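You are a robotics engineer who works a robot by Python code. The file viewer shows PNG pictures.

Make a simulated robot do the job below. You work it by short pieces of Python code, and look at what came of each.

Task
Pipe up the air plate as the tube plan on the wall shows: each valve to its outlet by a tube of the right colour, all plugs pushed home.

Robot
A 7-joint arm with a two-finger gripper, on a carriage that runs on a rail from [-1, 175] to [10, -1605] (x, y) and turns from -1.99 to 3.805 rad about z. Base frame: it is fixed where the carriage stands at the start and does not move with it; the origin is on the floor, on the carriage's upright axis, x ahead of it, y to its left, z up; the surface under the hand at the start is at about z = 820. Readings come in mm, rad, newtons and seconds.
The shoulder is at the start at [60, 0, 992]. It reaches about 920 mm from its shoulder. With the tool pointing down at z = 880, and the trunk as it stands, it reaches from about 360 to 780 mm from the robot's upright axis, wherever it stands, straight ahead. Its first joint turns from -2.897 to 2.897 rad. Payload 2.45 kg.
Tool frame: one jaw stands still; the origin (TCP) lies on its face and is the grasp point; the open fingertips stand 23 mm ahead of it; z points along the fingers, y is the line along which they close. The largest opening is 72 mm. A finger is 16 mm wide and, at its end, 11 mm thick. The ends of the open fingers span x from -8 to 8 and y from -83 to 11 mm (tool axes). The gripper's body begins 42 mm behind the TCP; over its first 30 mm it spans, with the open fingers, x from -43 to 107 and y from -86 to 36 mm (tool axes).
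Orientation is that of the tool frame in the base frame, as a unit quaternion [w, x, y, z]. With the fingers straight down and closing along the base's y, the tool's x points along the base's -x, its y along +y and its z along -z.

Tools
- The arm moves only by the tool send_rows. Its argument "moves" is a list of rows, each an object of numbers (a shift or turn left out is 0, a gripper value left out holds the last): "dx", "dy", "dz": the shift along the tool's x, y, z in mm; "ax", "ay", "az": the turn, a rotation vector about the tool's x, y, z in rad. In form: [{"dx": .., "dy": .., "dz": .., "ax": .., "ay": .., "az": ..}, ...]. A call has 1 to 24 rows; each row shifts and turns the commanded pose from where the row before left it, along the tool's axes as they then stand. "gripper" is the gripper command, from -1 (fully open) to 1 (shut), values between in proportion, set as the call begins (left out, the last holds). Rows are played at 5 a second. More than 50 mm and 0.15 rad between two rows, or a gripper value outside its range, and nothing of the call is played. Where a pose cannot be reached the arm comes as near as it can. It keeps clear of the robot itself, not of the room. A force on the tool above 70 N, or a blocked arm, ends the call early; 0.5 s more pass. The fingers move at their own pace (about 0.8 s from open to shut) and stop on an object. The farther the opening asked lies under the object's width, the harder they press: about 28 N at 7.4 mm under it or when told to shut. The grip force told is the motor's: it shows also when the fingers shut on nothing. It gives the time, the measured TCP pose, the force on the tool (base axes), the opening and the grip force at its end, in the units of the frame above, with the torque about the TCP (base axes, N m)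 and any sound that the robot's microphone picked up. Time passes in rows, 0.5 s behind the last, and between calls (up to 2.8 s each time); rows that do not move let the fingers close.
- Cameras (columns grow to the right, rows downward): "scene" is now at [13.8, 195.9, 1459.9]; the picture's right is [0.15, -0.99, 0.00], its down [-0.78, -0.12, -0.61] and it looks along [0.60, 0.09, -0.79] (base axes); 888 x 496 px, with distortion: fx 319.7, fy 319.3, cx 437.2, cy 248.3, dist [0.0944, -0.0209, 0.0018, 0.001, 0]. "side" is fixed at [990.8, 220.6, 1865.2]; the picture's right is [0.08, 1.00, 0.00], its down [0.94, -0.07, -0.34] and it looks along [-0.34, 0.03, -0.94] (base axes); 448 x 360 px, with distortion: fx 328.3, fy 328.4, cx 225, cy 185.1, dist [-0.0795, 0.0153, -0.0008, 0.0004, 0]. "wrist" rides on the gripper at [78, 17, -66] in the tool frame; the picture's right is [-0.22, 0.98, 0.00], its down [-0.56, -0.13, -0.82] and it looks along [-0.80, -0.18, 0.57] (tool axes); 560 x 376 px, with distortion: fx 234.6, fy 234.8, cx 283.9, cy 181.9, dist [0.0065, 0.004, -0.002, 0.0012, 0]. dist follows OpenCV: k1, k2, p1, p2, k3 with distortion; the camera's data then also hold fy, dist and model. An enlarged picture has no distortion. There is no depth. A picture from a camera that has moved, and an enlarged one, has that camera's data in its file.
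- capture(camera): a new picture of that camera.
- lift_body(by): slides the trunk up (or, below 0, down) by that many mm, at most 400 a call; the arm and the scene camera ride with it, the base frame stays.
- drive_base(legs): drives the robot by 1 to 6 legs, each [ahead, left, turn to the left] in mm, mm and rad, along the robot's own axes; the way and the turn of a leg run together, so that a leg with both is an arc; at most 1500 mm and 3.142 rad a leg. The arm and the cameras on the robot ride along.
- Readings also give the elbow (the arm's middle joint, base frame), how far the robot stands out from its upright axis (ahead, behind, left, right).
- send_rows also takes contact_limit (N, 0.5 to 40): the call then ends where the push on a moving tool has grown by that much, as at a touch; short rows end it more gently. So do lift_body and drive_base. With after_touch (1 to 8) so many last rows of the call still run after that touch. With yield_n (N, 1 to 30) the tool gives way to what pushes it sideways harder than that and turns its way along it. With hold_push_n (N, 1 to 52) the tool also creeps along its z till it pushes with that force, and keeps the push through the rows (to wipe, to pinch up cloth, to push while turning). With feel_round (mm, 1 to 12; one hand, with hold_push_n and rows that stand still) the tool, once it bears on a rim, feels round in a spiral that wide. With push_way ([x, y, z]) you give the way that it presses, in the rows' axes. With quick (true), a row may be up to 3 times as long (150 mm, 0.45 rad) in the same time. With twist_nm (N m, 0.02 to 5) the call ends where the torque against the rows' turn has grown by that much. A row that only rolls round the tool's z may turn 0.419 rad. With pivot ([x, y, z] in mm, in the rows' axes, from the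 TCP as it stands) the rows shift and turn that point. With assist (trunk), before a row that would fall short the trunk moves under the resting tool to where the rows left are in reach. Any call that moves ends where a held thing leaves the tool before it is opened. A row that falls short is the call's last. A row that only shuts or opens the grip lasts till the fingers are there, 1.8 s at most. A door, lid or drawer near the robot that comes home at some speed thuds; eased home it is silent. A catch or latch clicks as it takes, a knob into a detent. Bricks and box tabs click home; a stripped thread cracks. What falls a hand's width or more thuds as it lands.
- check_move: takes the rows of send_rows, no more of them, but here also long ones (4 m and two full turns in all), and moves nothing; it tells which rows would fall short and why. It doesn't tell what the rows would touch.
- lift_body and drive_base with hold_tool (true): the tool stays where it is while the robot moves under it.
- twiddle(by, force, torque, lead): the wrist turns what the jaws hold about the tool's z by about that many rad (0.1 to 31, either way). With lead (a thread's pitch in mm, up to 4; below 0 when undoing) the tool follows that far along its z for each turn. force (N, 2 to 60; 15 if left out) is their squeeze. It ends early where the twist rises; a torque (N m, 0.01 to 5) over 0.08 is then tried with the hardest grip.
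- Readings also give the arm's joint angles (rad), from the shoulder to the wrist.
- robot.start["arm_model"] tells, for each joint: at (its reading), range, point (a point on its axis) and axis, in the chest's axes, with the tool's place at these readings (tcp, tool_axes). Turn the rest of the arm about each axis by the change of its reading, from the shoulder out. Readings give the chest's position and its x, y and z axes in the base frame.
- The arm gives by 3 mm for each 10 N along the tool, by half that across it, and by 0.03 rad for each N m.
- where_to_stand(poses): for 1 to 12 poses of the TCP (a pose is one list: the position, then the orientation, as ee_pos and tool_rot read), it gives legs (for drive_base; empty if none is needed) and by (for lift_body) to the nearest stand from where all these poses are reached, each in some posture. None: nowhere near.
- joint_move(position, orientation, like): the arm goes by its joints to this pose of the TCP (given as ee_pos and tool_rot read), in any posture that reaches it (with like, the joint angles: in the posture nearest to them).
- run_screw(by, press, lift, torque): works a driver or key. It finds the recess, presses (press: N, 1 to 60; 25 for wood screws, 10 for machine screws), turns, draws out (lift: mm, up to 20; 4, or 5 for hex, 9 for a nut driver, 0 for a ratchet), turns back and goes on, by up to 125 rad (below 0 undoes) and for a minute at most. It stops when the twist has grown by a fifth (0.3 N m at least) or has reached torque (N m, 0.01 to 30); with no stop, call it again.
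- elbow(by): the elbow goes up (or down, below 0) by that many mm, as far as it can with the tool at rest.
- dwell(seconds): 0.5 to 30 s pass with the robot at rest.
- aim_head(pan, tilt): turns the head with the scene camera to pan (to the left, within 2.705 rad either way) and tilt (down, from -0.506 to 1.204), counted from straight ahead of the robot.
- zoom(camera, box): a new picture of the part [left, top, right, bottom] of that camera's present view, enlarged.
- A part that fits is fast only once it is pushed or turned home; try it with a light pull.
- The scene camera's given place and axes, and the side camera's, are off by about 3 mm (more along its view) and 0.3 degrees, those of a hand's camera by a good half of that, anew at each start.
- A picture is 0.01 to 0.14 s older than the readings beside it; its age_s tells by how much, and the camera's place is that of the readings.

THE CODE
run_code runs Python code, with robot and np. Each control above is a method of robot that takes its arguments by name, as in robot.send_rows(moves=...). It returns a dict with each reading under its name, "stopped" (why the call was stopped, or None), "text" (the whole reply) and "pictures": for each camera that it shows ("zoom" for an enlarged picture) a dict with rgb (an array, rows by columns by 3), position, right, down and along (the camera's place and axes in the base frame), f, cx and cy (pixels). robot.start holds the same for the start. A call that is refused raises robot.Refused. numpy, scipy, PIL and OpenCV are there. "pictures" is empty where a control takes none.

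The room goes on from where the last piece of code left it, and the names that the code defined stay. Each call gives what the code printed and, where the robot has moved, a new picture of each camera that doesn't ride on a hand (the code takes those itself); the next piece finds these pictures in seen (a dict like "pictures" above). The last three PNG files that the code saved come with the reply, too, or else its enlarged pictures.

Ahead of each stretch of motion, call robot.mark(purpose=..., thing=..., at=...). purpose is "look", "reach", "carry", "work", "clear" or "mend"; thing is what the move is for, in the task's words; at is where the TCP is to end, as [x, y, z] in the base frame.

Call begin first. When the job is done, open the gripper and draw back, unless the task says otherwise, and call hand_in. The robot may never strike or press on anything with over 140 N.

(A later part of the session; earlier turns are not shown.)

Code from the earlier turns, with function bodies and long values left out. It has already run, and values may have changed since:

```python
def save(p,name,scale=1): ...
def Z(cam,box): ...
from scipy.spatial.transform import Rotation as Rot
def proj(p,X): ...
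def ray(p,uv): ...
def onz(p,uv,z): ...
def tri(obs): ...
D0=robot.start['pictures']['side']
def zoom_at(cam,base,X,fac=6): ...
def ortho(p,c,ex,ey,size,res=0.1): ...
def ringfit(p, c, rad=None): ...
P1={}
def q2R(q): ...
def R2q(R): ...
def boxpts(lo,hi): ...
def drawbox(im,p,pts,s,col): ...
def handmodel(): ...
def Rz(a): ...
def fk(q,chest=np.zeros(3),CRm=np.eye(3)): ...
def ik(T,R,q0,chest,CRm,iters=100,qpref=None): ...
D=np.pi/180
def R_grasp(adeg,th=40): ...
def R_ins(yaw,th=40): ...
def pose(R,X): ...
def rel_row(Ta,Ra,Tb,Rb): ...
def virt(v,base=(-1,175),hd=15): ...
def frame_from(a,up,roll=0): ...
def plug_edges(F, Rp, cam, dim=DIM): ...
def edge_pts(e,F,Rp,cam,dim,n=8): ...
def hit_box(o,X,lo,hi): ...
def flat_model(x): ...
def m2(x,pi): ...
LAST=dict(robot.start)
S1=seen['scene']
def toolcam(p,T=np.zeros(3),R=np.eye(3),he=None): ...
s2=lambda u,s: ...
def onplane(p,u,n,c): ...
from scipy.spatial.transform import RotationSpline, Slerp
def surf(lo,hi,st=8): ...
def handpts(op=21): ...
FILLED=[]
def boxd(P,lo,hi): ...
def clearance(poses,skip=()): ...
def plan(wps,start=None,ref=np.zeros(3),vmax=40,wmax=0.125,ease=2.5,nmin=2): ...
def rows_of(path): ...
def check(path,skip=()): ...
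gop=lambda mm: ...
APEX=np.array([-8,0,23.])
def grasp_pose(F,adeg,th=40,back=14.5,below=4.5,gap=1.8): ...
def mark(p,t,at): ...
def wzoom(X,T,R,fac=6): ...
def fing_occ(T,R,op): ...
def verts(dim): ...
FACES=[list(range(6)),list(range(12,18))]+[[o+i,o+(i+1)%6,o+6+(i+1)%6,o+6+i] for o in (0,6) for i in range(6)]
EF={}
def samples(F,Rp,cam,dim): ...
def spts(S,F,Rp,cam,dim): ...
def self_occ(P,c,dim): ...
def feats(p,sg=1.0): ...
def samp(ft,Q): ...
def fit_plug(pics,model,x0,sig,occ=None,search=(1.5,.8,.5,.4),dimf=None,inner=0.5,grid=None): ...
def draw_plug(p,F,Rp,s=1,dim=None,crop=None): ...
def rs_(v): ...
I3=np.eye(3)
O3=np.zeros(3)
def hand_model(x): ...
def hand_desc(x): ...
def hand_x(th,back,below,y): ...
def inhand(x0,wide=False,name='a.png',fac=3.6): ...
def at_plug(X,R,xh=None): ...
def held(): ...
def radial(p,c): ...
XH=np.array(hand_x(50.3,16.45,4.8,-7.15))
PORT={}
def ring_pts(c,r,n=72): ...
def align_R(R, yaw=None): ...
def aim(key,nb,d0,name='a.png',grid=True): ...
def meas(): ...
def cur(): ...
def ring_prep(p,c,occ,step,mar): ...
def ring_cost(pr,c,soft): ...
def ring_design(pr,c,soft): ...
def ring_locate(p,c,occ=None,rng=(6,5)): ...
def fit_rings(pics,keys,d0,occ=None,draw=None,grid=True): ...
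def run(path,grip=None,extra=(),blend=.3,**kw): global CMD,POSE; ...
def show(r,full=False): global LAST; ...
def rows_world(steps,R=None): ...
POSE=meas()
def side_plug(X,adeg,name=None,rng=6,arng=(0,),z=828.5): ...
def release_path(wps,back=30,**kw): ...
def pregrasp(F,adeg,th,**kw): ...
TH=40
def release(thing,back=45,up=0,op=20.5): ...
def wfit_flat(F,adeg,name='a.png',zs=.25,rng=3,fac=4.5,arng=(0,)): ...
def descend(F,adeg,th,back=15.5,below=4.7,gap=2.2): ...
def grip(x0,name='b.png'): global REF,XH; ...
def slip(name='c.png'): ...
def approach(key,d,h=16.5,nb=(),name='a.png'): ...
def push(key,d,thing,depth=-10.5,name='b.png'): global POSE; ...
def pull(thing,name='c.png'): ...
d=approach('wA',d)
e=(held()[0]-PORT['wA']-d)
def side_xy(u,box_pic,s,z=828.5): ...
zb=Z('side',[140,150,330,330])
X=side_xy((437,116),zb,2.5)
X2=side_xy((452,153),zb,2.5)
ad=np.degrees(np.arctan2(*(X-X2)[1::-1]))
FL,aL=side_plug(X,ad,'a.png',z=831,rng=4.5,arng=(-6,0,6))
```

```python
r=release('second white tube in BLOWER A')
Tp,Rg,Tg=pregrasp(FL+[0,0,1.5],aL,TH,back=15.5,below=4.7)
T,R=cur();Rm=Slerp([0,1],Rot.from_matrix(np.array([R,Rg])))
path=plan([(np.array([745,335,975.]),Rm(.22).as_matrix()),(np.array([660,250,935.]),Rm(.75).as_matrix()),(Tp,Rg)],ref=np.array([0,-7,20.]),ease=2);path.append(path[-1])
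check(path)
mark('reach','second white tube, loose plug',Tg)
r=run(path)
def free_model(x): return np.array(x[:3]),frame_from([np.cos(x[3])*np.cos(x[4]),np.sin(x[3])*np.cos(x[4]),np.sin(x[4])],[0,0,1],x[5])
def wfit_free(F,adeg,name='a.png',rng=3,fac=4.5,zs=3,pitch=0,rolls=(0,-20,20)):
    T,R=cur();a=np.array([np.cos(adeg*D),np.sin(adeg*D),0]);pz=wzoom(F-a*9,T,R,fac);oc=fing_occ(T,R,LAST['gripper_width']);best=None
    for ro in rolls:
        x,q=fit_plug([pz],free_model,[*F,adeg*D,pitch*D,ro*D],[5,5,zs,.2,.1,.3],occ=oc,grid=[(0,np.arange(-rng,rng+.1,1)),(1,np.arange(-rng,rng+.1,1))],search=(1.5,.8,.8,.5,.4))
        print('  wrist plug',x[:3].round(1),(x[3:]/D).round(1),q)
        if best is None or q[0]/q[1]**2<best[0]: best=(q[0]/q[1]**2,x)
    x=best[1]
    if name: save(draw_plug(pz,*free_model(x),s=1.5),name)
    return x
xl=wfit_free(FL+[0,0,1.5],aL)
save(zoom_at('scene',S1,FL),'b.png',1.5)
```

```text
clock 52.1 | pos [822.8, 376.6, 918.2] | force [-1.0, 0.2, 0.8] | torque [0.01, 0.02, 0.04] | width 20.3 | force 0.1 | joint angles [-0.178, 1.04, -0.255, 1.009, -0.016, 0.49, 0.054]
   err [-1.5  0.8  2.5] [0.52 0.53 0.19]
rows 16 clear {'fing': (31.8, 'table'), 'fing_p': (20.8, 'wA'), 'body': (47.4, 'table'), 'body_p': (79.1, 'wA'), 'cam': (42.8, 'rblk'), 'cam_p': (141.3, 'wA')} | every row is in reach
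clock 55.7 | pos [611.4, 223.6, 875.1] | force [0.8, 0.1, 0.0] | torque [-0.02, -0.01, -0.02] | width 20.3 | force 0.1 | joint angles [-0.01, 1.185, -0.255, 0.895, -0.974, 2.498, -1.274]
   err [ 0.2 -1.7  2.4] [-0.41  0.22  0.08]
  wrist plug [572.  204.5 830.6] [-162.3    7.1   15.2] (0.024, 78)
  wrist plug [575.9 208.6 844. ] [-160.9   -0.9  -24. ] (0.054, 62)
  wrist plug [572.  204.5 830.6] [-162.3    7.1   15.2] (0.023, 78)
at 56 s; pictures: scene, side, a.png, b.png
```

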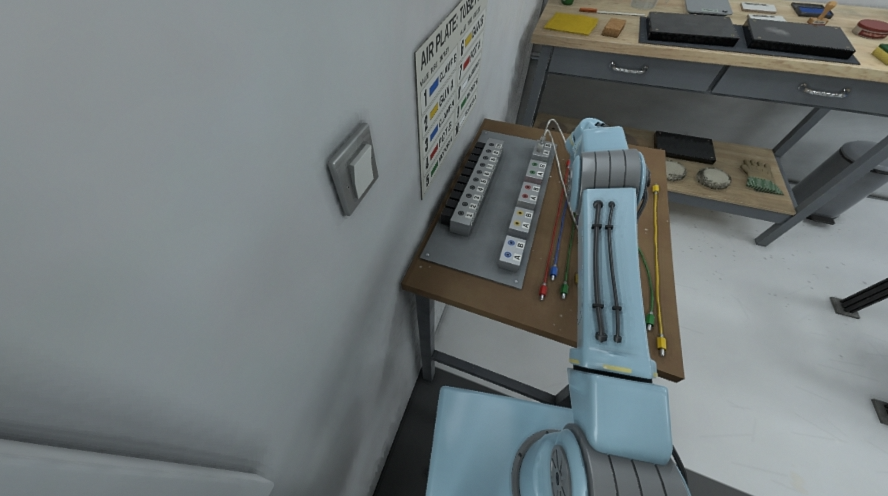

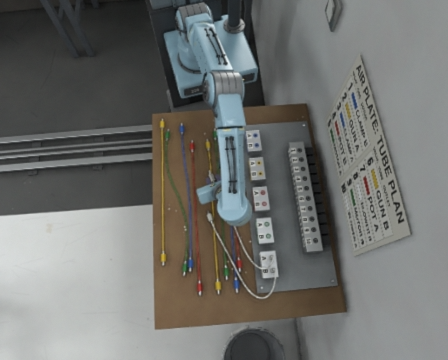

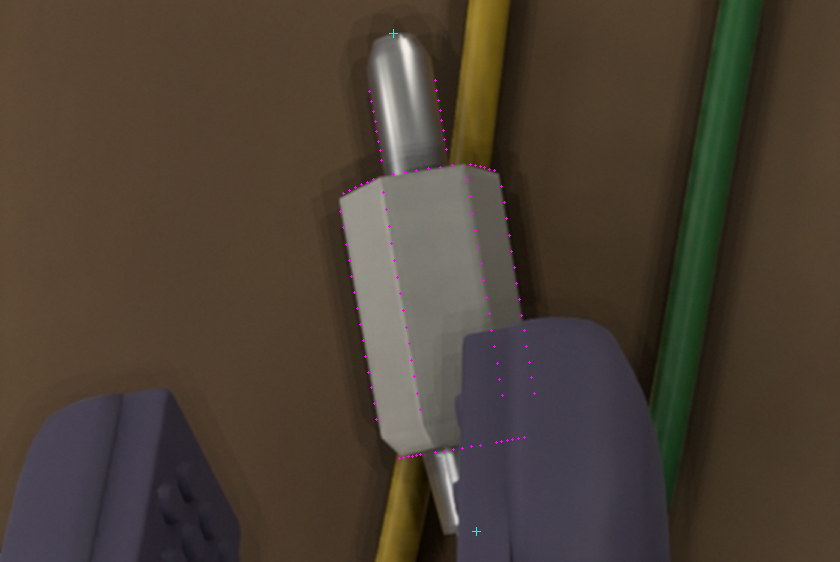

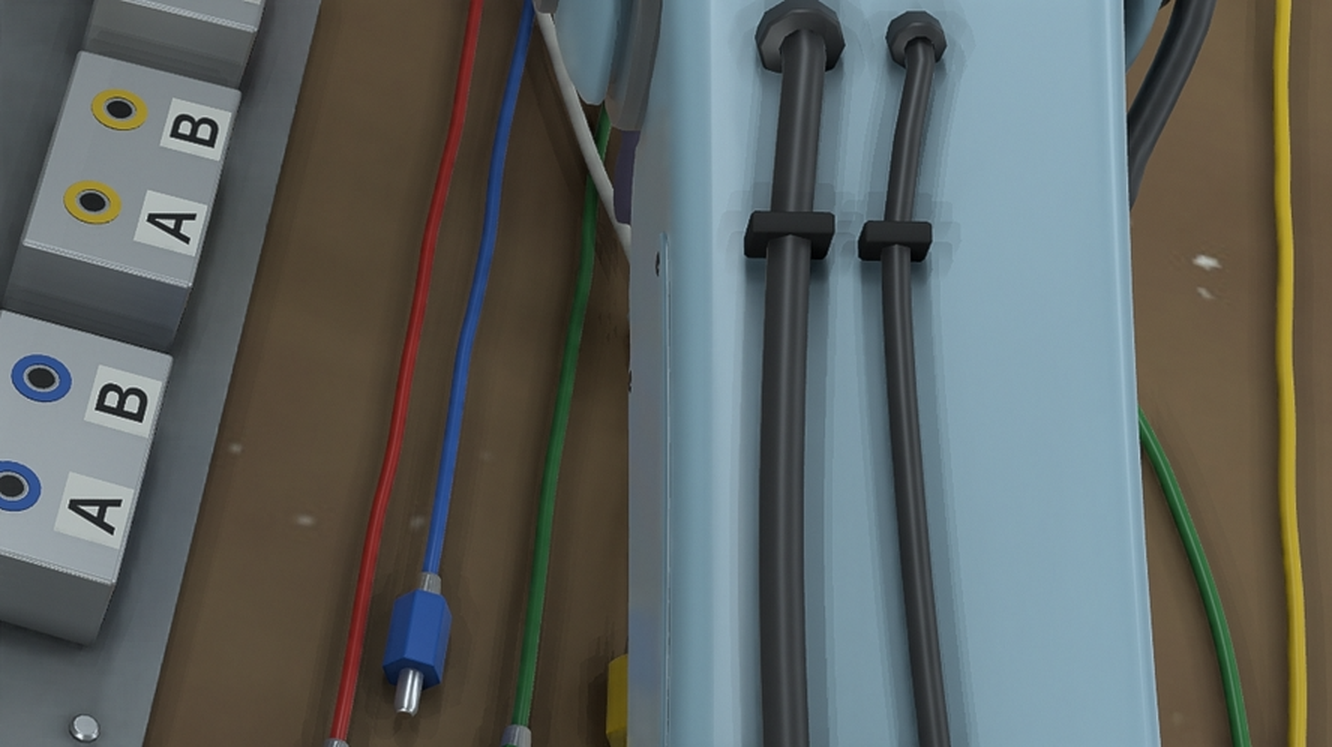

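```python
def grasp_pose3(x,th,back=15.5,below=4.7,gap=2.2):
    F,Rp=free_model(np.r_[x[:5],0]);a=Rp[:,2];u=Rp[:,0]
    z=np.cos(th*D)*a-np.sin(th*D)*u;xx=np.sin(th*D)*a+np.cos(th*D)*u;R=np.stack([xx,np.cross(z,xx),z],1)
    return F-a*back-u*below+R[:,1]*(7.5+gap)-R@APEX,R
def descend3(x,th,back=15.5,below=4.7,gap=2.2,tight=False):
    Tg,Rg=grasp_pose3(x,th,back,below,gap)
    path=plan([(Tg,Rg)],vmax=14,ease=1.5);path.append(path[-1]);check(path)
    r=run(path,contact_limit=4)
    T,R=cur();at=R.T@free_model(x)[1][:,2]
    x0=hand_x(np.arctan2(at[0],at[2])/D,back,below,-7.5-gap);x0[5]=x[5]
    pz=wzoom(hand_model(x0)[0]-hand_model(x0)[1][:,2]*8,O3,I3,3.6)
    xx,q=fit_plug([pz],hand_model,x0,[3,3,3,.004 if tight else .015,.05,.05],occ=fing_occ(O3,I3,20.3),grid=[(1,np.arange(-2,2.1,1)),(2,np.arange(-3,3.1,1))]);print('  between',hand_desc(xx),q)
    save(draw_plug(pz,*hand_model(xx),s=1.2),'a.png')
    return xx
def grip(x0,name='b.png',loose=False):
    global XH,REF
    r=robot.send_rows(moves=[{}],gripper=1);show(r)
    wdt=r['gripper_width'];xx=np.array(x0,float);xx[1]=-(wdt/2+.25);xx[4]=0
    F,Rp=hand_model(xx);pz=wzoom(F-Rp[:,2]*8,O3,I3,3.6);best=None
    for ro in ([xx[5]] if abs(xx[5])<3*D and wdt>13.1 else [xx[5],0,30*D]):
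        xx[5]=ro
        x,q=fit_plug([pz],hand_model,xx,[.6,.6,.6,.012,.01,.1] if loose else [.3,.6,.3,.003,.01,.1],occ=fing_occ(O3,I3,wdt),grid=[(1,np.arange(-1,1.1,.5)),(2,np.arange(-1,1.1,.5))])
        print('  gripped',hand_desc(x),q)
        if best is None or q[0]/q[1]**2<best[0]: best=(q[0]/q[1]**2,x)
    XH=best[1];REF=pz
    save(draw_plug(pz,*hand_model(XH),s=1.2),name)
TH=45
x=descend3(xl,TH,back=16)
grip(x,loose=True)
```

```text
rows 5 clear {'fing': (3.9, 'table'), 'fing_p': (249.1, 'wA'), 'body': (16.9, 'table'), 'body_p': (114.4, 'wA'), 'cam': (119.4, 'yblk'), 'cam_p': (281.0, 'wA')} | every row is in reach
clock 57.6 | pos [595.9, 222.7, 847.4] | force [-0.3, 0.7, -0.1] | torque [-0.02, 0.0, -0.01] | width 20.3 | force 0.0 | joint angles [-0.014, 1.19, -0.241, 0.991, -0.871, 2.349, -1.155]
   err [-0.4  0.3  3. ] [ 0.07 -0.48 -0.15]
  between back 15.42 below 3.40 y -10.70 th 45.03 side -0.39 roll 14.9 (0.035, 85)
clock 58.4 | pos [596.1, 222.7, 847.2] | force [0.0, 0.0, 1.1] | torque [-0.02, -0.01, -0.01] | width 12.3 | force 27.5 | joint angles [-0.014, 1.196, -0.243, 0.984, -0.885, 2.368, -1.171]
    None ['mean force: [0.01, 0.02, -0.03]']
  gripped back 15.30 below 2.52 y -6.03 th 44.41 side 0.65 roll 26.5 (0.022, 57)
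  gripped back 15.38 below 2.80 y -5.91 th 45.07 side 0.65 roll 3.4 (0.038, 55)
  gripped back 15.29 below 2.55 y -6.06 th 44.41 side 0.75 roll 27.0 (0.026, 57)
at 58 s; pictures: scene, side, a.png, b.png
```

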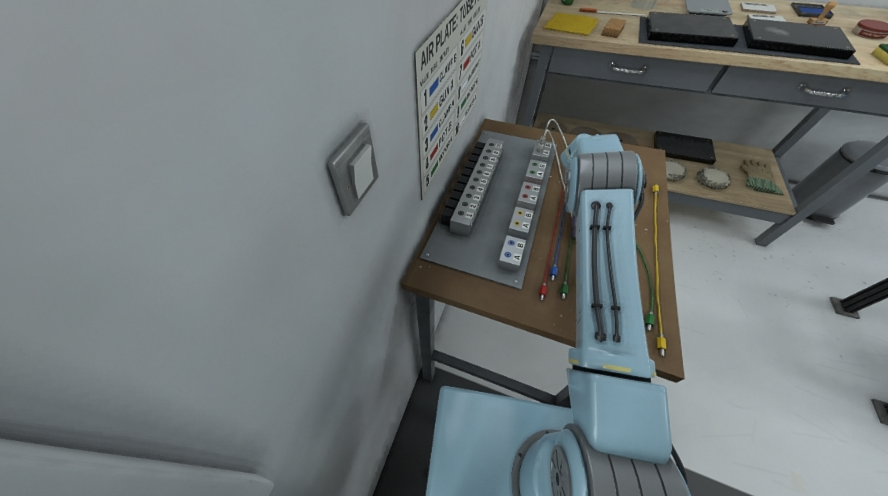

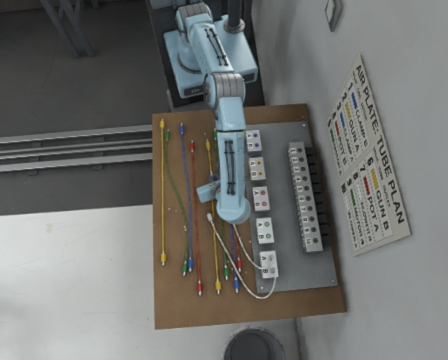

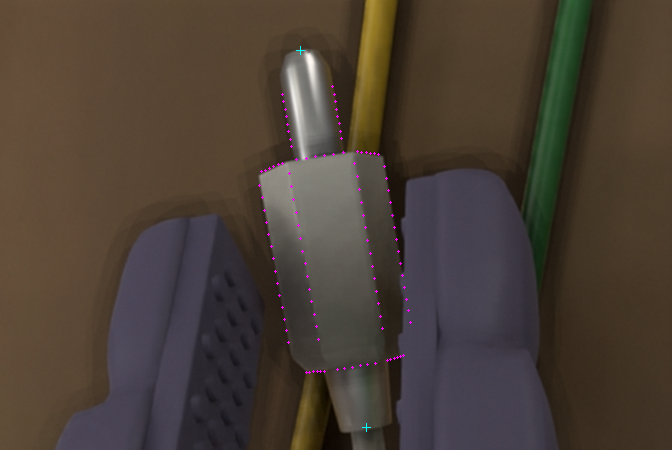

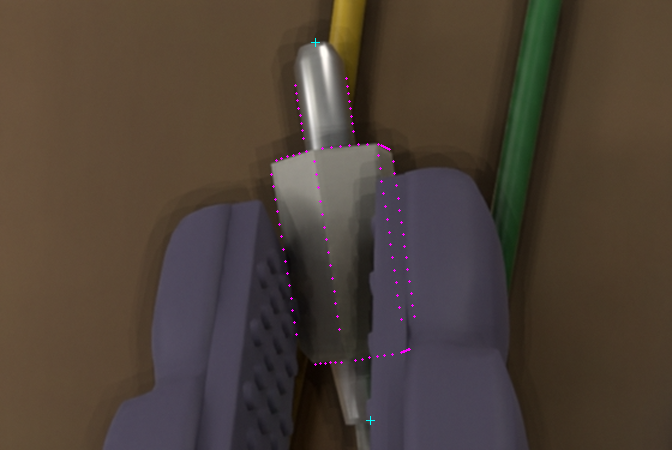

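```python
DW=np.array([1.,-2.,-2.])
F0,_=held();T,R=cur();Rw=align_R(R_ins(38,XH[3]/D));Rm=Slerp([0,1],Rot.from_matrix(np.array([R,Rw])))
wps=[at_plug(F0+[8,3,45],Rm(.1).as_matrix()),at_plug([670,285,1010],Rm(.65).as_matrix()),at_plug([800,425,1075],Rm(.97).as_matrix()),at_plug(PORT['v10']+DW+[2,-8,105],Rw),at_plug(PORT['v10']+DW+[0,0,25],Rw)]
path=plan(wps,ref=hand_model(XH)[0],vmax=34,wmax=.12,ease=2.5);path.append(path[-1]);check(path)
print(clearance([at_plug(PORT['v10']+[0,0,-2],Rw)]))
mark('carry','second white tube to valve 10',path[-1][0])
r=run(path)
d=aim('v10',['v9'],DW)
save(Z('side',[190,150,350,330]),'b.png',2.5)
slip()
```

```text
rows 25 clear {'fing': (4.7, 'table'), 'fing_p': (107.1, 'wA'), 'body': (18.3, 'table'), 'body_p': (69.2, 'wA'), 'cam': (32.0, 'manif'), 'cam_p': (151.7, 'wA')} | every row is in reach
{'fing': (1.9, 'manif'), 'fing_p': (104.6, 'wA'), 'body': (41.2, 'manif'), 'body_p': (61.5, 'wA'), 'cam': (9.2, 'manif'), 'cam_p': (152.1, 'wA')}
clock 61.5 | pos [713.3, 334.3, 1079.0] | force [-0.2, -0.4, -0.1] | torque [0.03, 0.01, -0.01] | width 11.4 | force 27.6 | joint angles [0.058, 0.665, 0.026, 1.169, -0.033, 1.08, -0.833]
clock 64.0 | pos [812.4, 501.6, 922.8] | force [0.0, 0.3, 0.1] | torque [-0.01, -0.01, -0.01] | width 11.4 | force 28.2 | joint angles [-0.103, 1.121, 0.122, 0.824, 0.115, 0.557, -0.674]
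   err [1.3 0.3 1.2] [-0.25  0.31  0.01]
  d [ 0.61 -0.18 -2.25] (1.02, [0.89, 0.88]) F-port [ 0.63 -1.84 25.48] axis [-0.005 -0.004 -1.   ]
  now back 15.15 below 2.08 y -6.17 th 44.37 side 0.87 roll 27.8 (0.055, 53)
at 64 s; pictures: scene, side, a.png, b.png, c.png
```

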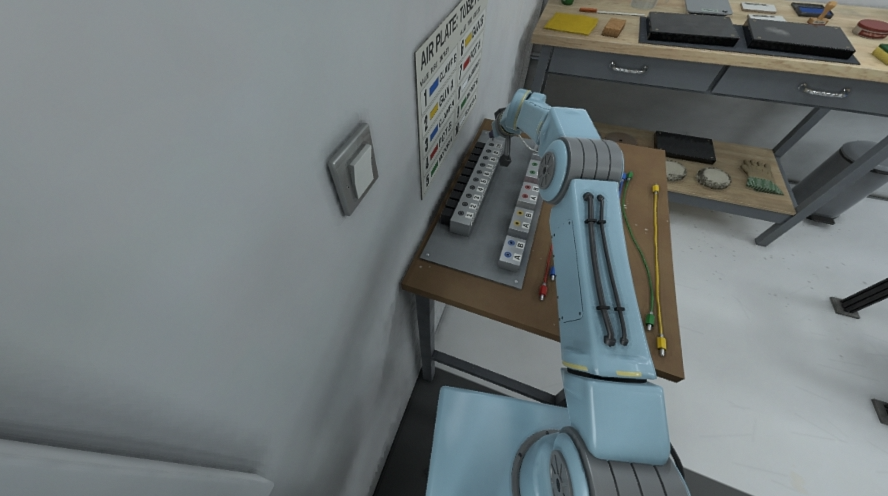

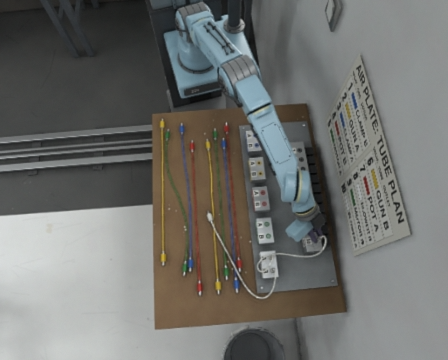

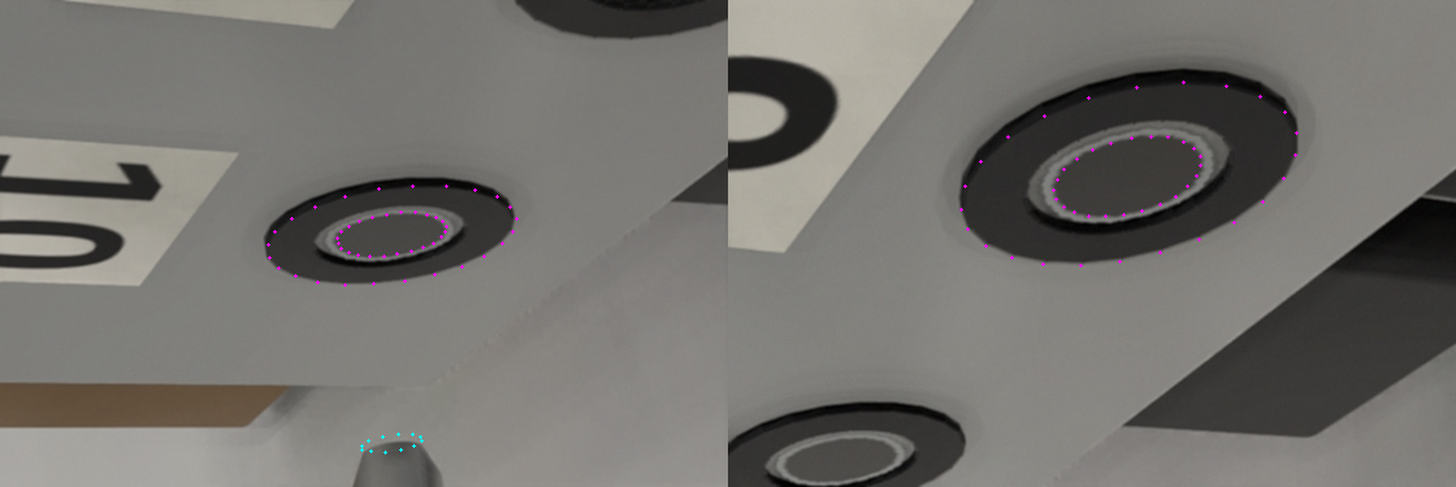

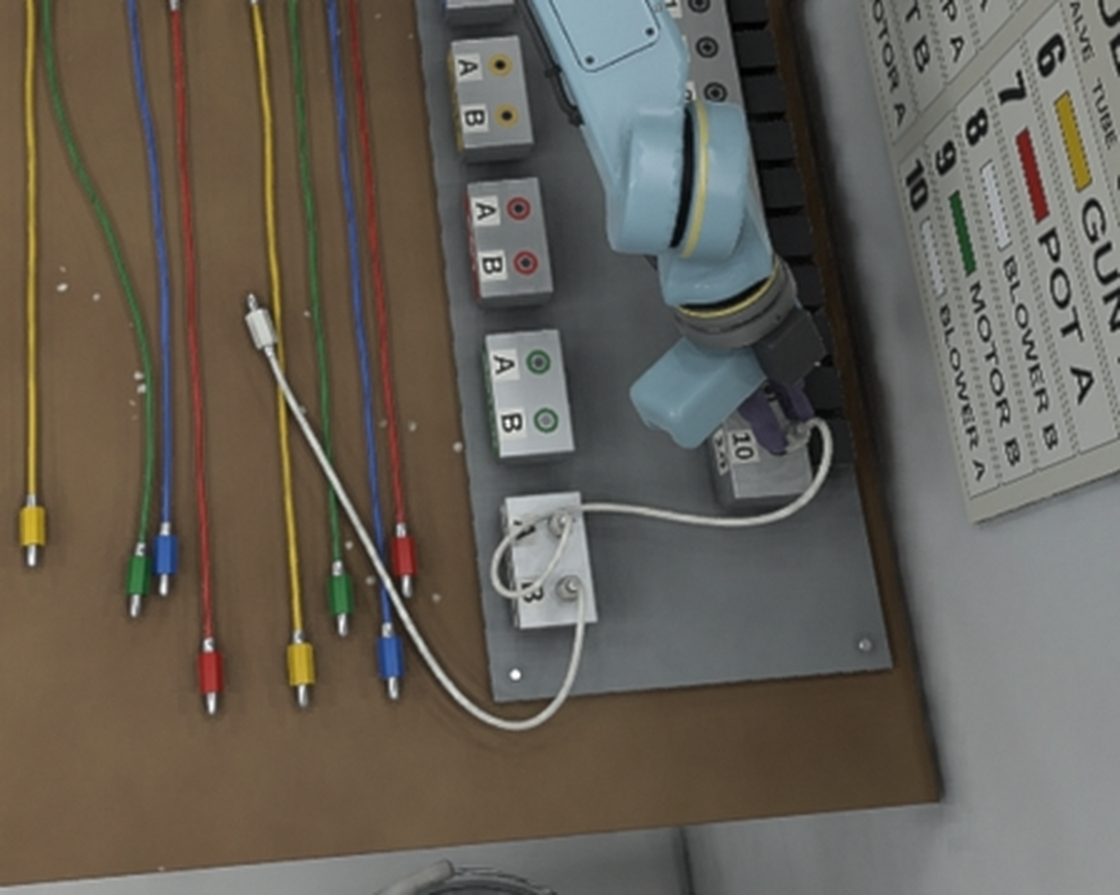

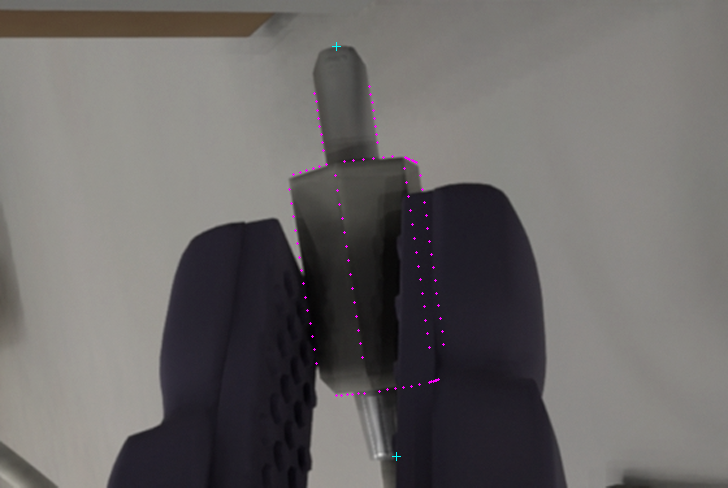

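```python
x=slip(None);XH=(XH+x)/2
d=approach('v10',d,nb=['v9'])
e=(held()[0]-PORT['v10']-d)
if np.hypot(*e[:2])<2:
    r=push('v10',d,'white tube plug into valve 10')
    if 'snap' in r['text']: r=pull('the plug in valve 10')
```

```text
now back 15.14 below 2.11 y -6.17 th 44.36 side 0.87 roll 27.8 (0.056, 54)
clock 65.0 | pos [811.8, 505.0, 913.7] | force [-1.0, 0.3, 0.3] | torque [0.02, -0.01, -0.03] | width 11.4 | force 27.8 | joint angles [-0.094, 1.124, 0.143, 0.85, 0.129, 0.515, -0.677]
   err [1.3 1.9 0.9] [ 0.55  0.22 -0.  ]
  d [ 2.18  1.33 -2.64] (1.063, [0.86, 0.86]) F-port [-1.28 -0.68 17.17] axis [-0.004  0.01  -1.   ]
clock 66.8 | pos [812.7, 503.7, 908.0] | force [1.1, -1.5, 3.6] | torque [0.0, -0.08, -0.01] | width 11.4 | force 28.3 | joint angles [-0.089, 1.131, 0.155, 0.86, 0.136, 0.478, -0.677]
    stopped in row 7: the force on the tool changed by as much as was asked; the commanded pose now lies on the row's line, as far along as the tool got ["stopped in row 7: the force on the tool changed by as much as was asked; the commanded pose now lies on the row's line, as far along as the tool got"]
   err [ 0.5 -0.6 22.6] [ 0.23 -0.85 -0.14]
at 67 s; pictures: scene, side, a.png, b.png
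```

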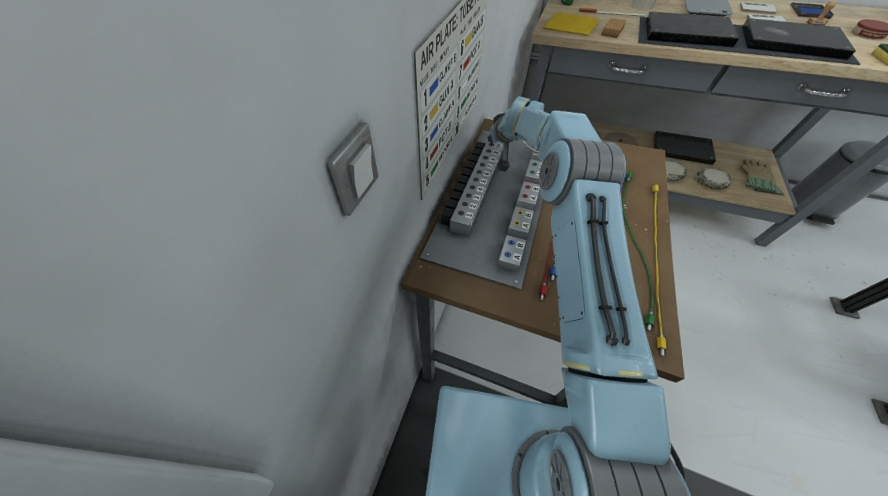

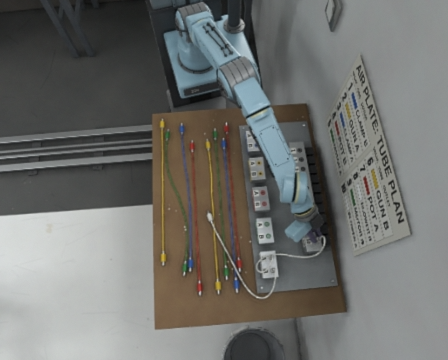

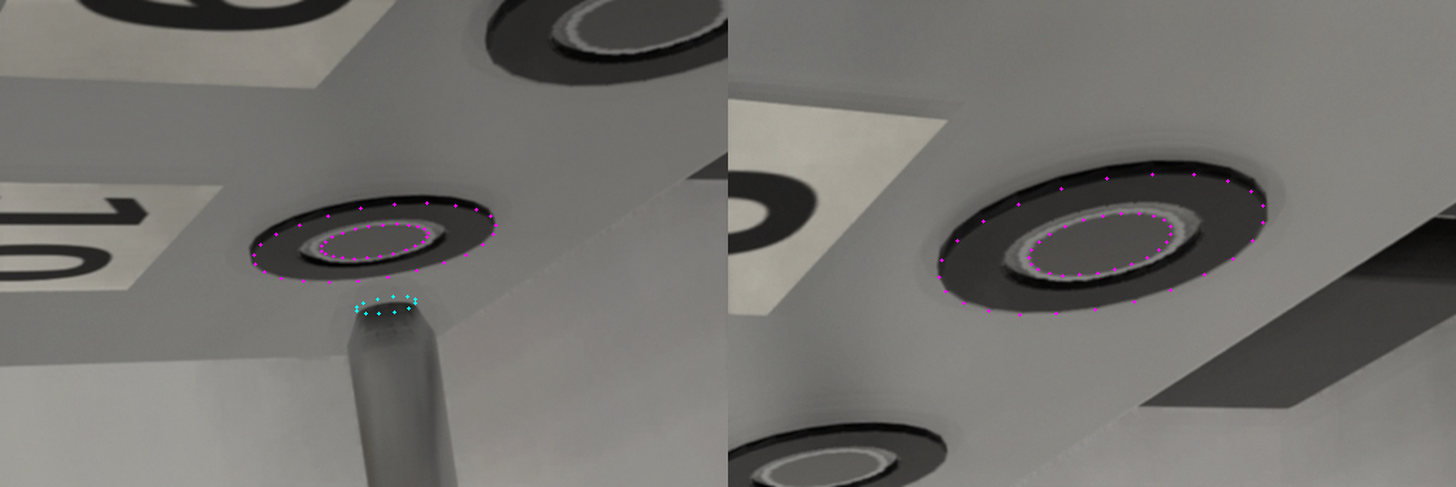

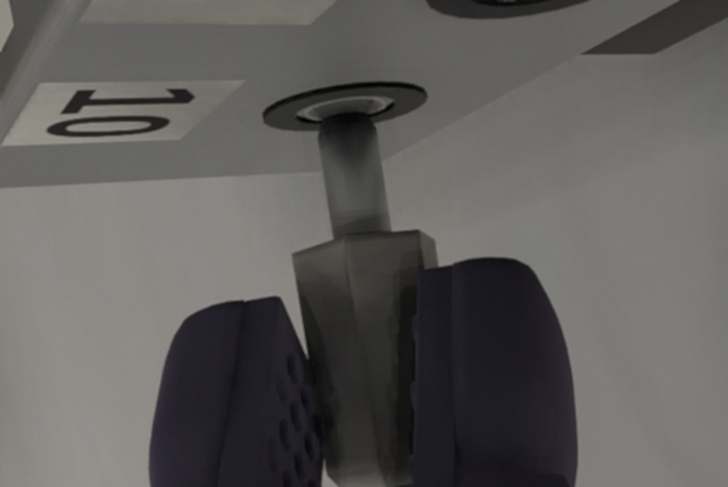

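```python
T,R=cur()
F,Rp=hand_model(XH);pz=wzoom(F-Rp[:,2]*8,O3,I3,3.6)
x,q=fit_plug([pz],hand_model,XH,[2,1,2,.2,.02,.1],occ=fing_occ(O3,I3,11.4),search=(1.2,.8,.5,.4,.4));print(hand_desc(XH));print(hand_desc(x),q)
p2=dict(pz);p2['rgb']=np.clip(pz['rgb']*1.8,0,255).astype(np.uint8)
save(np.hstack([draw_plug(p2,*hand_model(XH),s=1.3),draw_plug(p2,*hand_model(x),s=1.3)]),'b.png')
d=aim('v10',['v9'],d)
ps=zoom_at('side',D0,PORT['v10']+[0,0,15]);save(np.clip(ps['rgb'][90:270,120:330]*1.5,0,255).astype(np.uint8),'c.png',5)
```

```text
back 15.22 below 2.31 y -6.10 th 44.38 side 0.76 roll 27.2
back 15.23 below 0.91 y -6.42 th 42.40 side 0.04 roll 27.5 (0.025, 54)
  d [ 2.75  0.86 -2.72] (1.056, [0.7, 0.88]) F-port [ 0.36 -0.1  12.51] axis [ 0.011  0.013 -1.   ]
at 67 s; pictures: b.png, a.png, c.png
```

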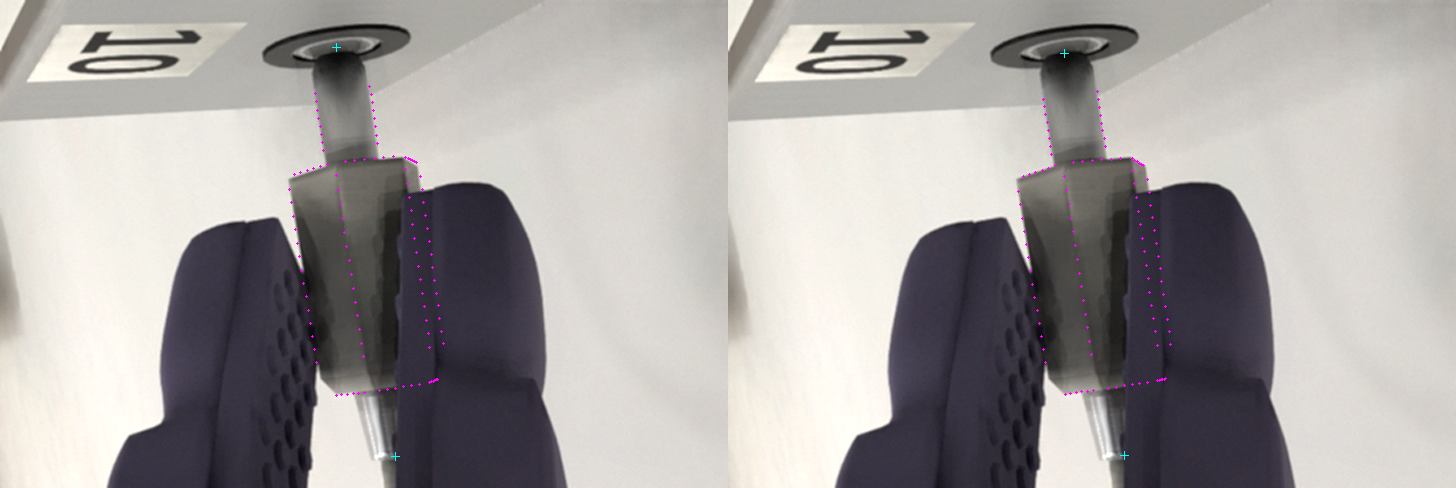

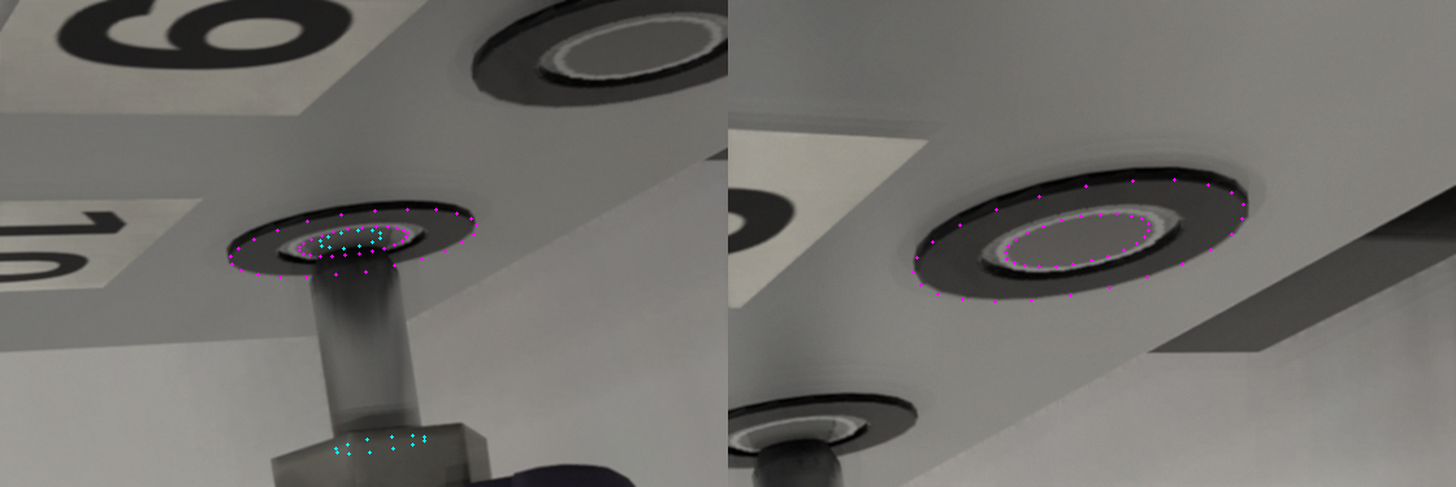

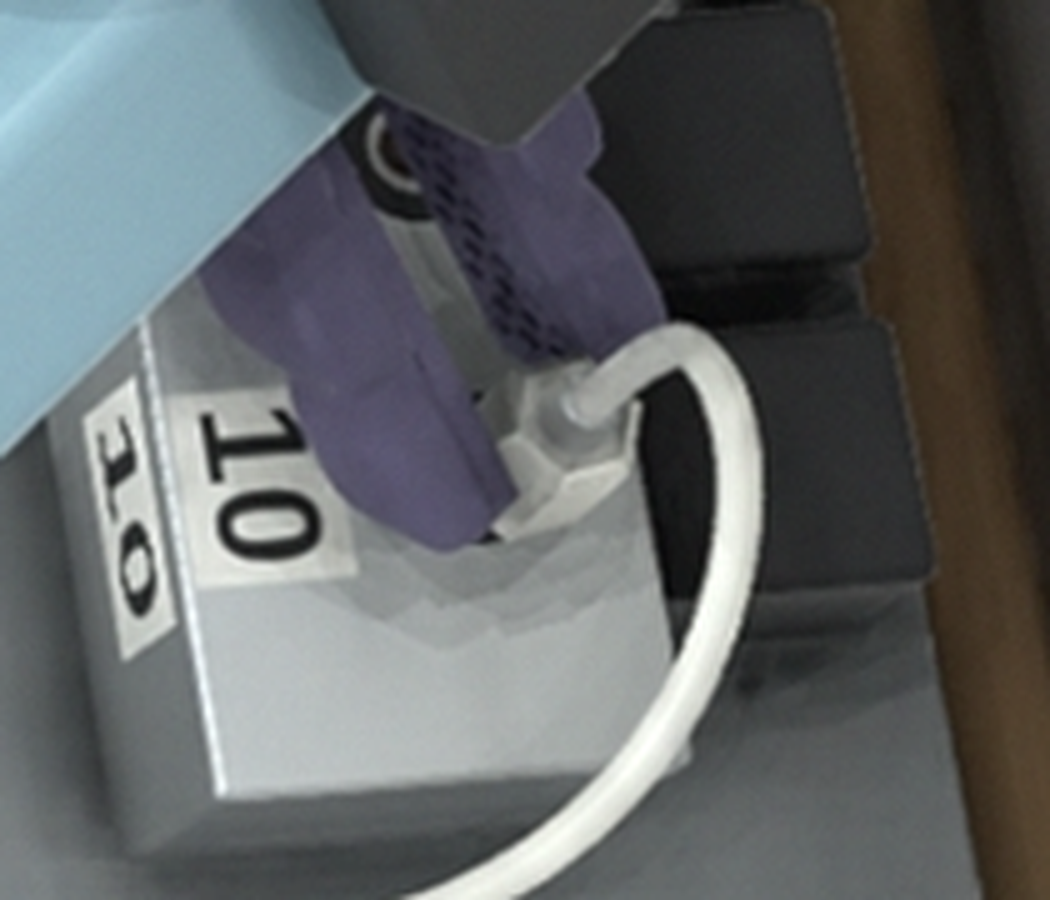

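```python
ALLB=False
def samples(F,Rp,cam,dim):
    V=verts(dim);c=Rp.T@(cam-F);vis=[]
    for f in FACES:
        n=np.cross(V[f[1]]-V[f[0]],V[f[2]]-V[f[0]]);n*=np.sign(n@(V[f].mean(0)-[0,0,-12]));vis.append(n@(c-V[f[0]])>0)
    S=[];top=c[2]<-.6*np.linalg.norm(c)
    for (i,j),(f,g) in EF.items():
        if not(vis[f] or vis[g]): continue
        sil=vis[f]!=vis[g];long=(i<6<=j)
        if i>=6 and ((not sil and not(top and j<12)) or (i<12<=j)): continue
        for t in (np.linspace(.06,.9,7 if top else 14) if long else np.linspace(.15,.85,6)): S.append((i,j,t,0 if sil else 1))
    for sg in (1,-1):
        for t in np.linspace(2.5,dim['Ls']-4.5,8): S.append((sg,0,t,2))
    return np.array(S)
def side_held(key,d,name='c.png',rng=4):
    # plug position relative to the port, from the overhead camera; height and axis from the hand camera
    T,R=cur();F,Rp=hand_model(XH);Fw=T+R@F-d;Rw=R@Rp;ps=zoom_at('side',D0,Fw+[0,0,12])
    P0_=P1[key]-PORT[key];h=R[:,2]*[1,1,0];h/=np.linalg.norm(h);l=np.cross([0,0,1],h)
    def mdl(x): return Fw+h*x[0]+l*x[1],Rw@Rz(x[2])
    fo=fing_occ(T-d,R,LAST['gripper_width'])
    x,q=fit_plug([ps],mdl,[0,0,0],[3,.5,.05],occ=fo,grid=[(0,np.arange(-rng,rng+.1,.4)),(1,np.arange(-1,1.1,.5))],search=(1,.7,.6),inner=.7)
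    e=mdl(x)[0]-PORT[key];print('  overhead: along %.2f lateral %.2f (shift %.2f %.2f)'%(e@h,e@l,x[0],x[1]),q)
    if name:
        p2=dict(ps);p2['rgb']=np.clip(ps['rgb']*1.4,0,255).astype(np.uint8);im=draw_plug(p2,*mdl(x),s=8,crop=330)
        save(im,name)
    return x[0]*h+x[1]*l,h,l
sh,h,l=side_held('v10',d)
```

```text
overhead: along 2.63 lateral -0.22 (shift 2.40 0.08) (0.119, 40)
at 67 s; pictures: c.png
```

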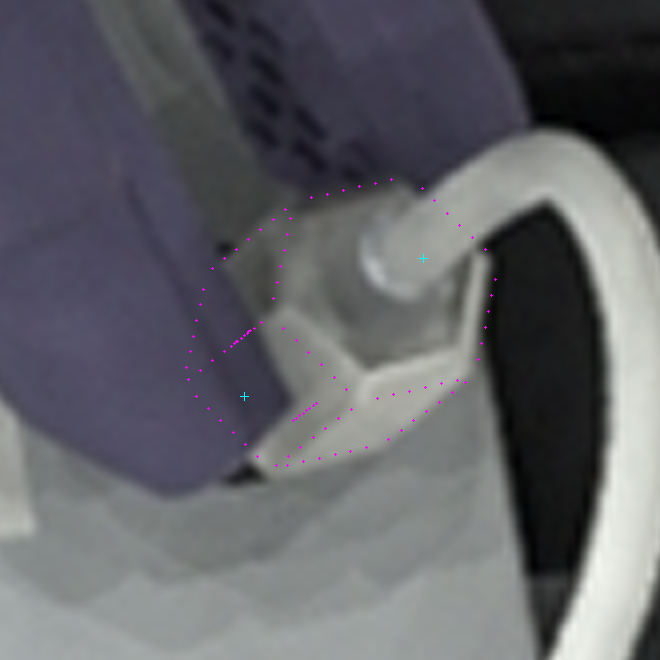

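```python
XH=np.array(x);T,R=cur()
sh,h,l=side_held('v10',d,name=None)
d=d-sh
R2=align_R(R)
path=[(T,R),(T+[0,0,4.5],R),at_plug(PORT['v10']+d+[0,0,17],R2),at_plug(PORT['v10']+d+[0,0,16],R2),at_plug(PORT['v10']+d+[0,0,16],R2)]
mark('mend','white tube plug into valve 10',path[-1][0])
r=run(path)
d=aim('v10',['v9'],d)
sh,h,l=side_held('v10',d)
```

```text
overhead: along 3.25 lateral -0.53 (shift 1.09 0.22) (0.12, 46)
clock 67.8 | pos [811.2, 502.3, 912.2] | force [0.2, 0.3, -0.6] | torque [0.01, 0.03, -0.01] | width 11.4 | force 27.9 | joint angles [-0.113, 1.145, 0.103, 0.789, 0.094, 0.613, -0.663]
   err [ 0.2 -0.5 -0.4] [-0.37  0.56  0.08]
  d [ 1.81  0.08 -1.11] (1.165, [0.71, 0.86]) F-port [ 0.   -0.35 14.03] axis [-0.01  -0.006 -1.   ]
  overhead: along 0.64 lateral 0.14 (shift 0.85 0.42) (0.145, 45)
at 68 s; pictures: scene, side, a.png, c.png
```

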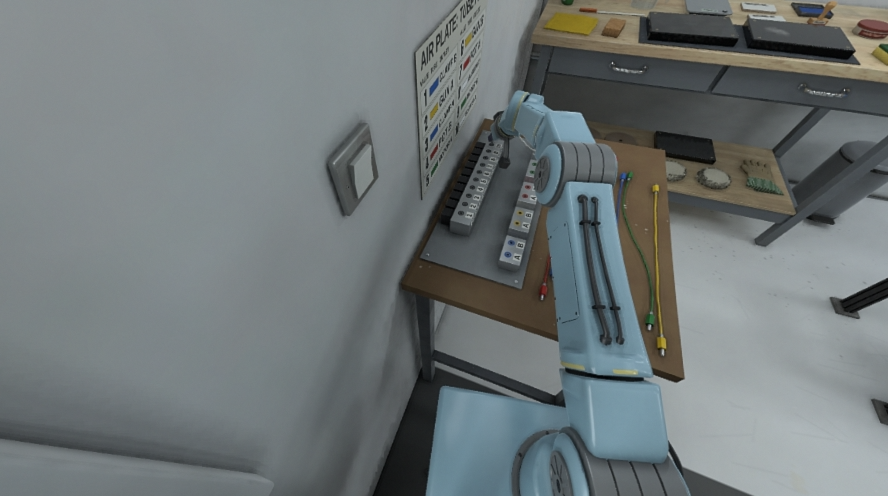

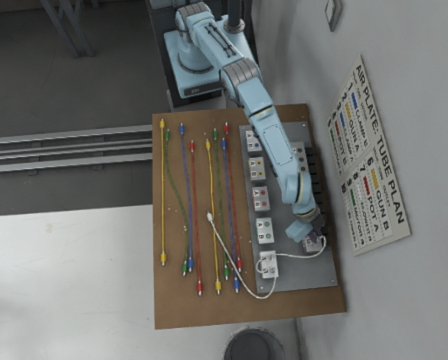

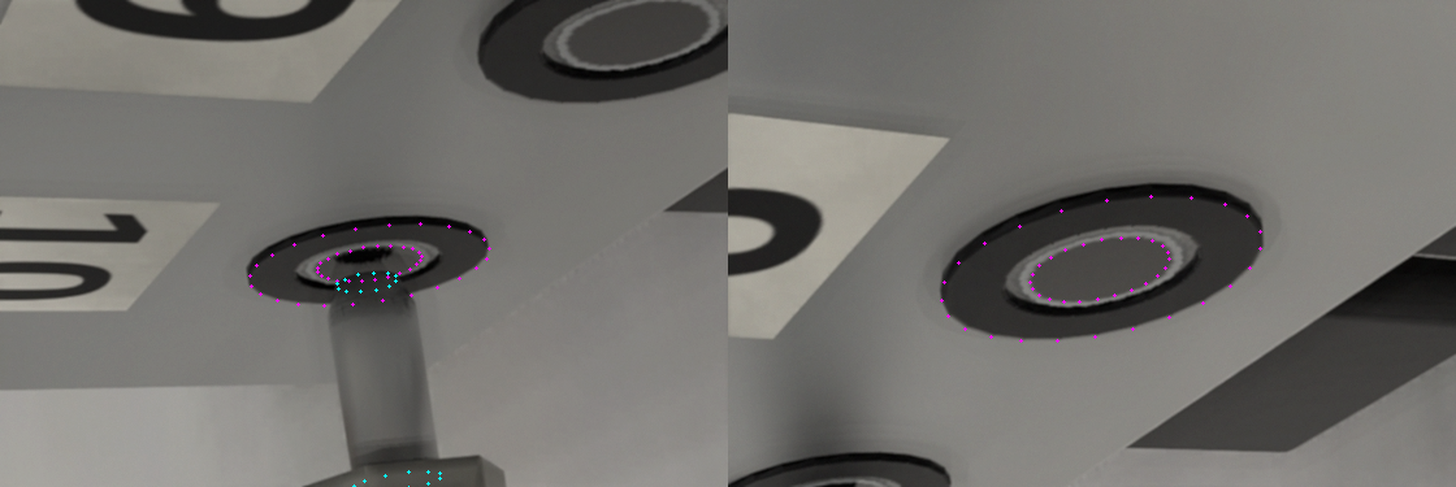

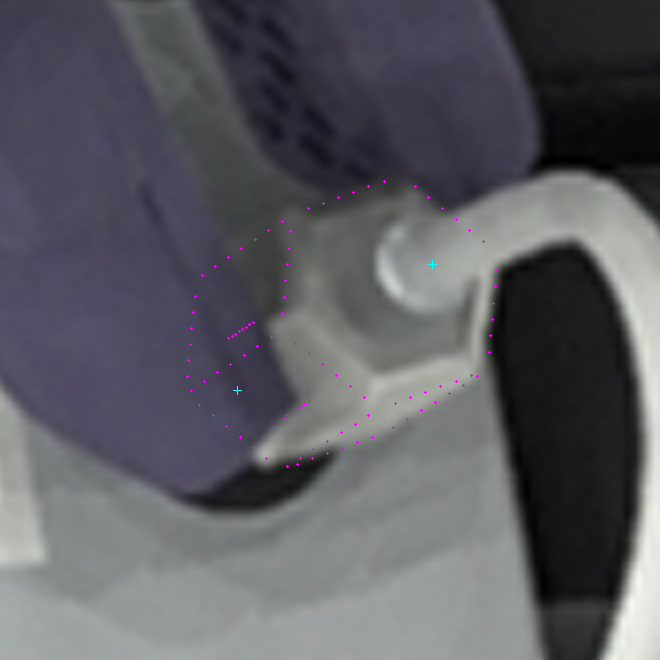

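```python
def enter(key,d,thing,h1=8.0):
    T,R=cur();Pp=PORT[key]+d;h0=(held()[0]-Pp)[2]
    path=[(T,R)]+[at_plug(Pp+[0,0,hh],R) for hh in ([(h0+14.2)/2] if h0>18 else [])+[min(h0,14.2),(14.2+h1)/2,h1,h1]]
    mark('work',thing,at_plug(Pp,R)[0])
    return run(path,contact_limit=6,blend=0)
def press(key,d,depth=-10.,name='b.png'):
    global POSE
    T,R=cur();Pp=PORT[key]+d;h0=(held()[0]-Pp)[2]
    path=[(T,R)]+[at_plug(Pp+[0,0,hh],R) for hh in list(np.linspace(h0,depth,6)[1:])+[depth]]
    r=run(path,contact_limit=21,blend=0)
    POSE=(at_plug(Pp,R)[0],meas()[1]) if 'snap' in r['text'] else meas()
    save(wzoom(hand_model(XH)[0],O3,I3,4),name,1.3)
    return r
d=d-h*1.1
r=enter('v10',d,'white tube plug into valve 10')
save(wzoom(hand_model(XH)[0],O3,I3,4),'a.png',1.3)
if not r['stopped'] and r['wrist_force'][2]<3.5:
    r=press('v10',d)
    if 'snap' in r['text']: r=pull('the plug in valve 10')
```

```text
clock 68.9 | pos [811.2, 502.8, 905.6] | force [3.3, 1.7, 2.2] | torque [0.04, -0.19, -0.03] | width 11.4 | force 28.0 | joint angles [-0.11, 1.143, 0.112, 0.812, 0.103, 0.581, -0.665]
   err [ 1.   0.5 -0.8] [ 0.13 -0.38  0.03]
clock 70.2 | pos [810.4, 502.8, 896.9] | force [2.7, 0.6, 16.2] | torque [0.08, -0.25, 0.01] | width 11.4 | force 28.1 | joint angles [-0.103, 1.154, 0.127, 0.827, 0.113, 0.538, -0.667]
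    None ['heard: snap']
   err [0.4 0.5 8.6] [ 0.27 -0.67 -0.11]
clock 71.3 | pos [812.0, 503.1, 897.1] | force [3.9, 0.3, -4.8] | torque [0.0, -0.03, -0.01] | width 11.4 | force 28.0 | joint angles [-0.11, 1.157, 0.113, 0.806, 0.101, 0.581, -0.663]
    None ['mean force: [4.26, 1.04, -4.79]']
at 71 s; pictures: scene, side, a.png, b.png, c.png
```

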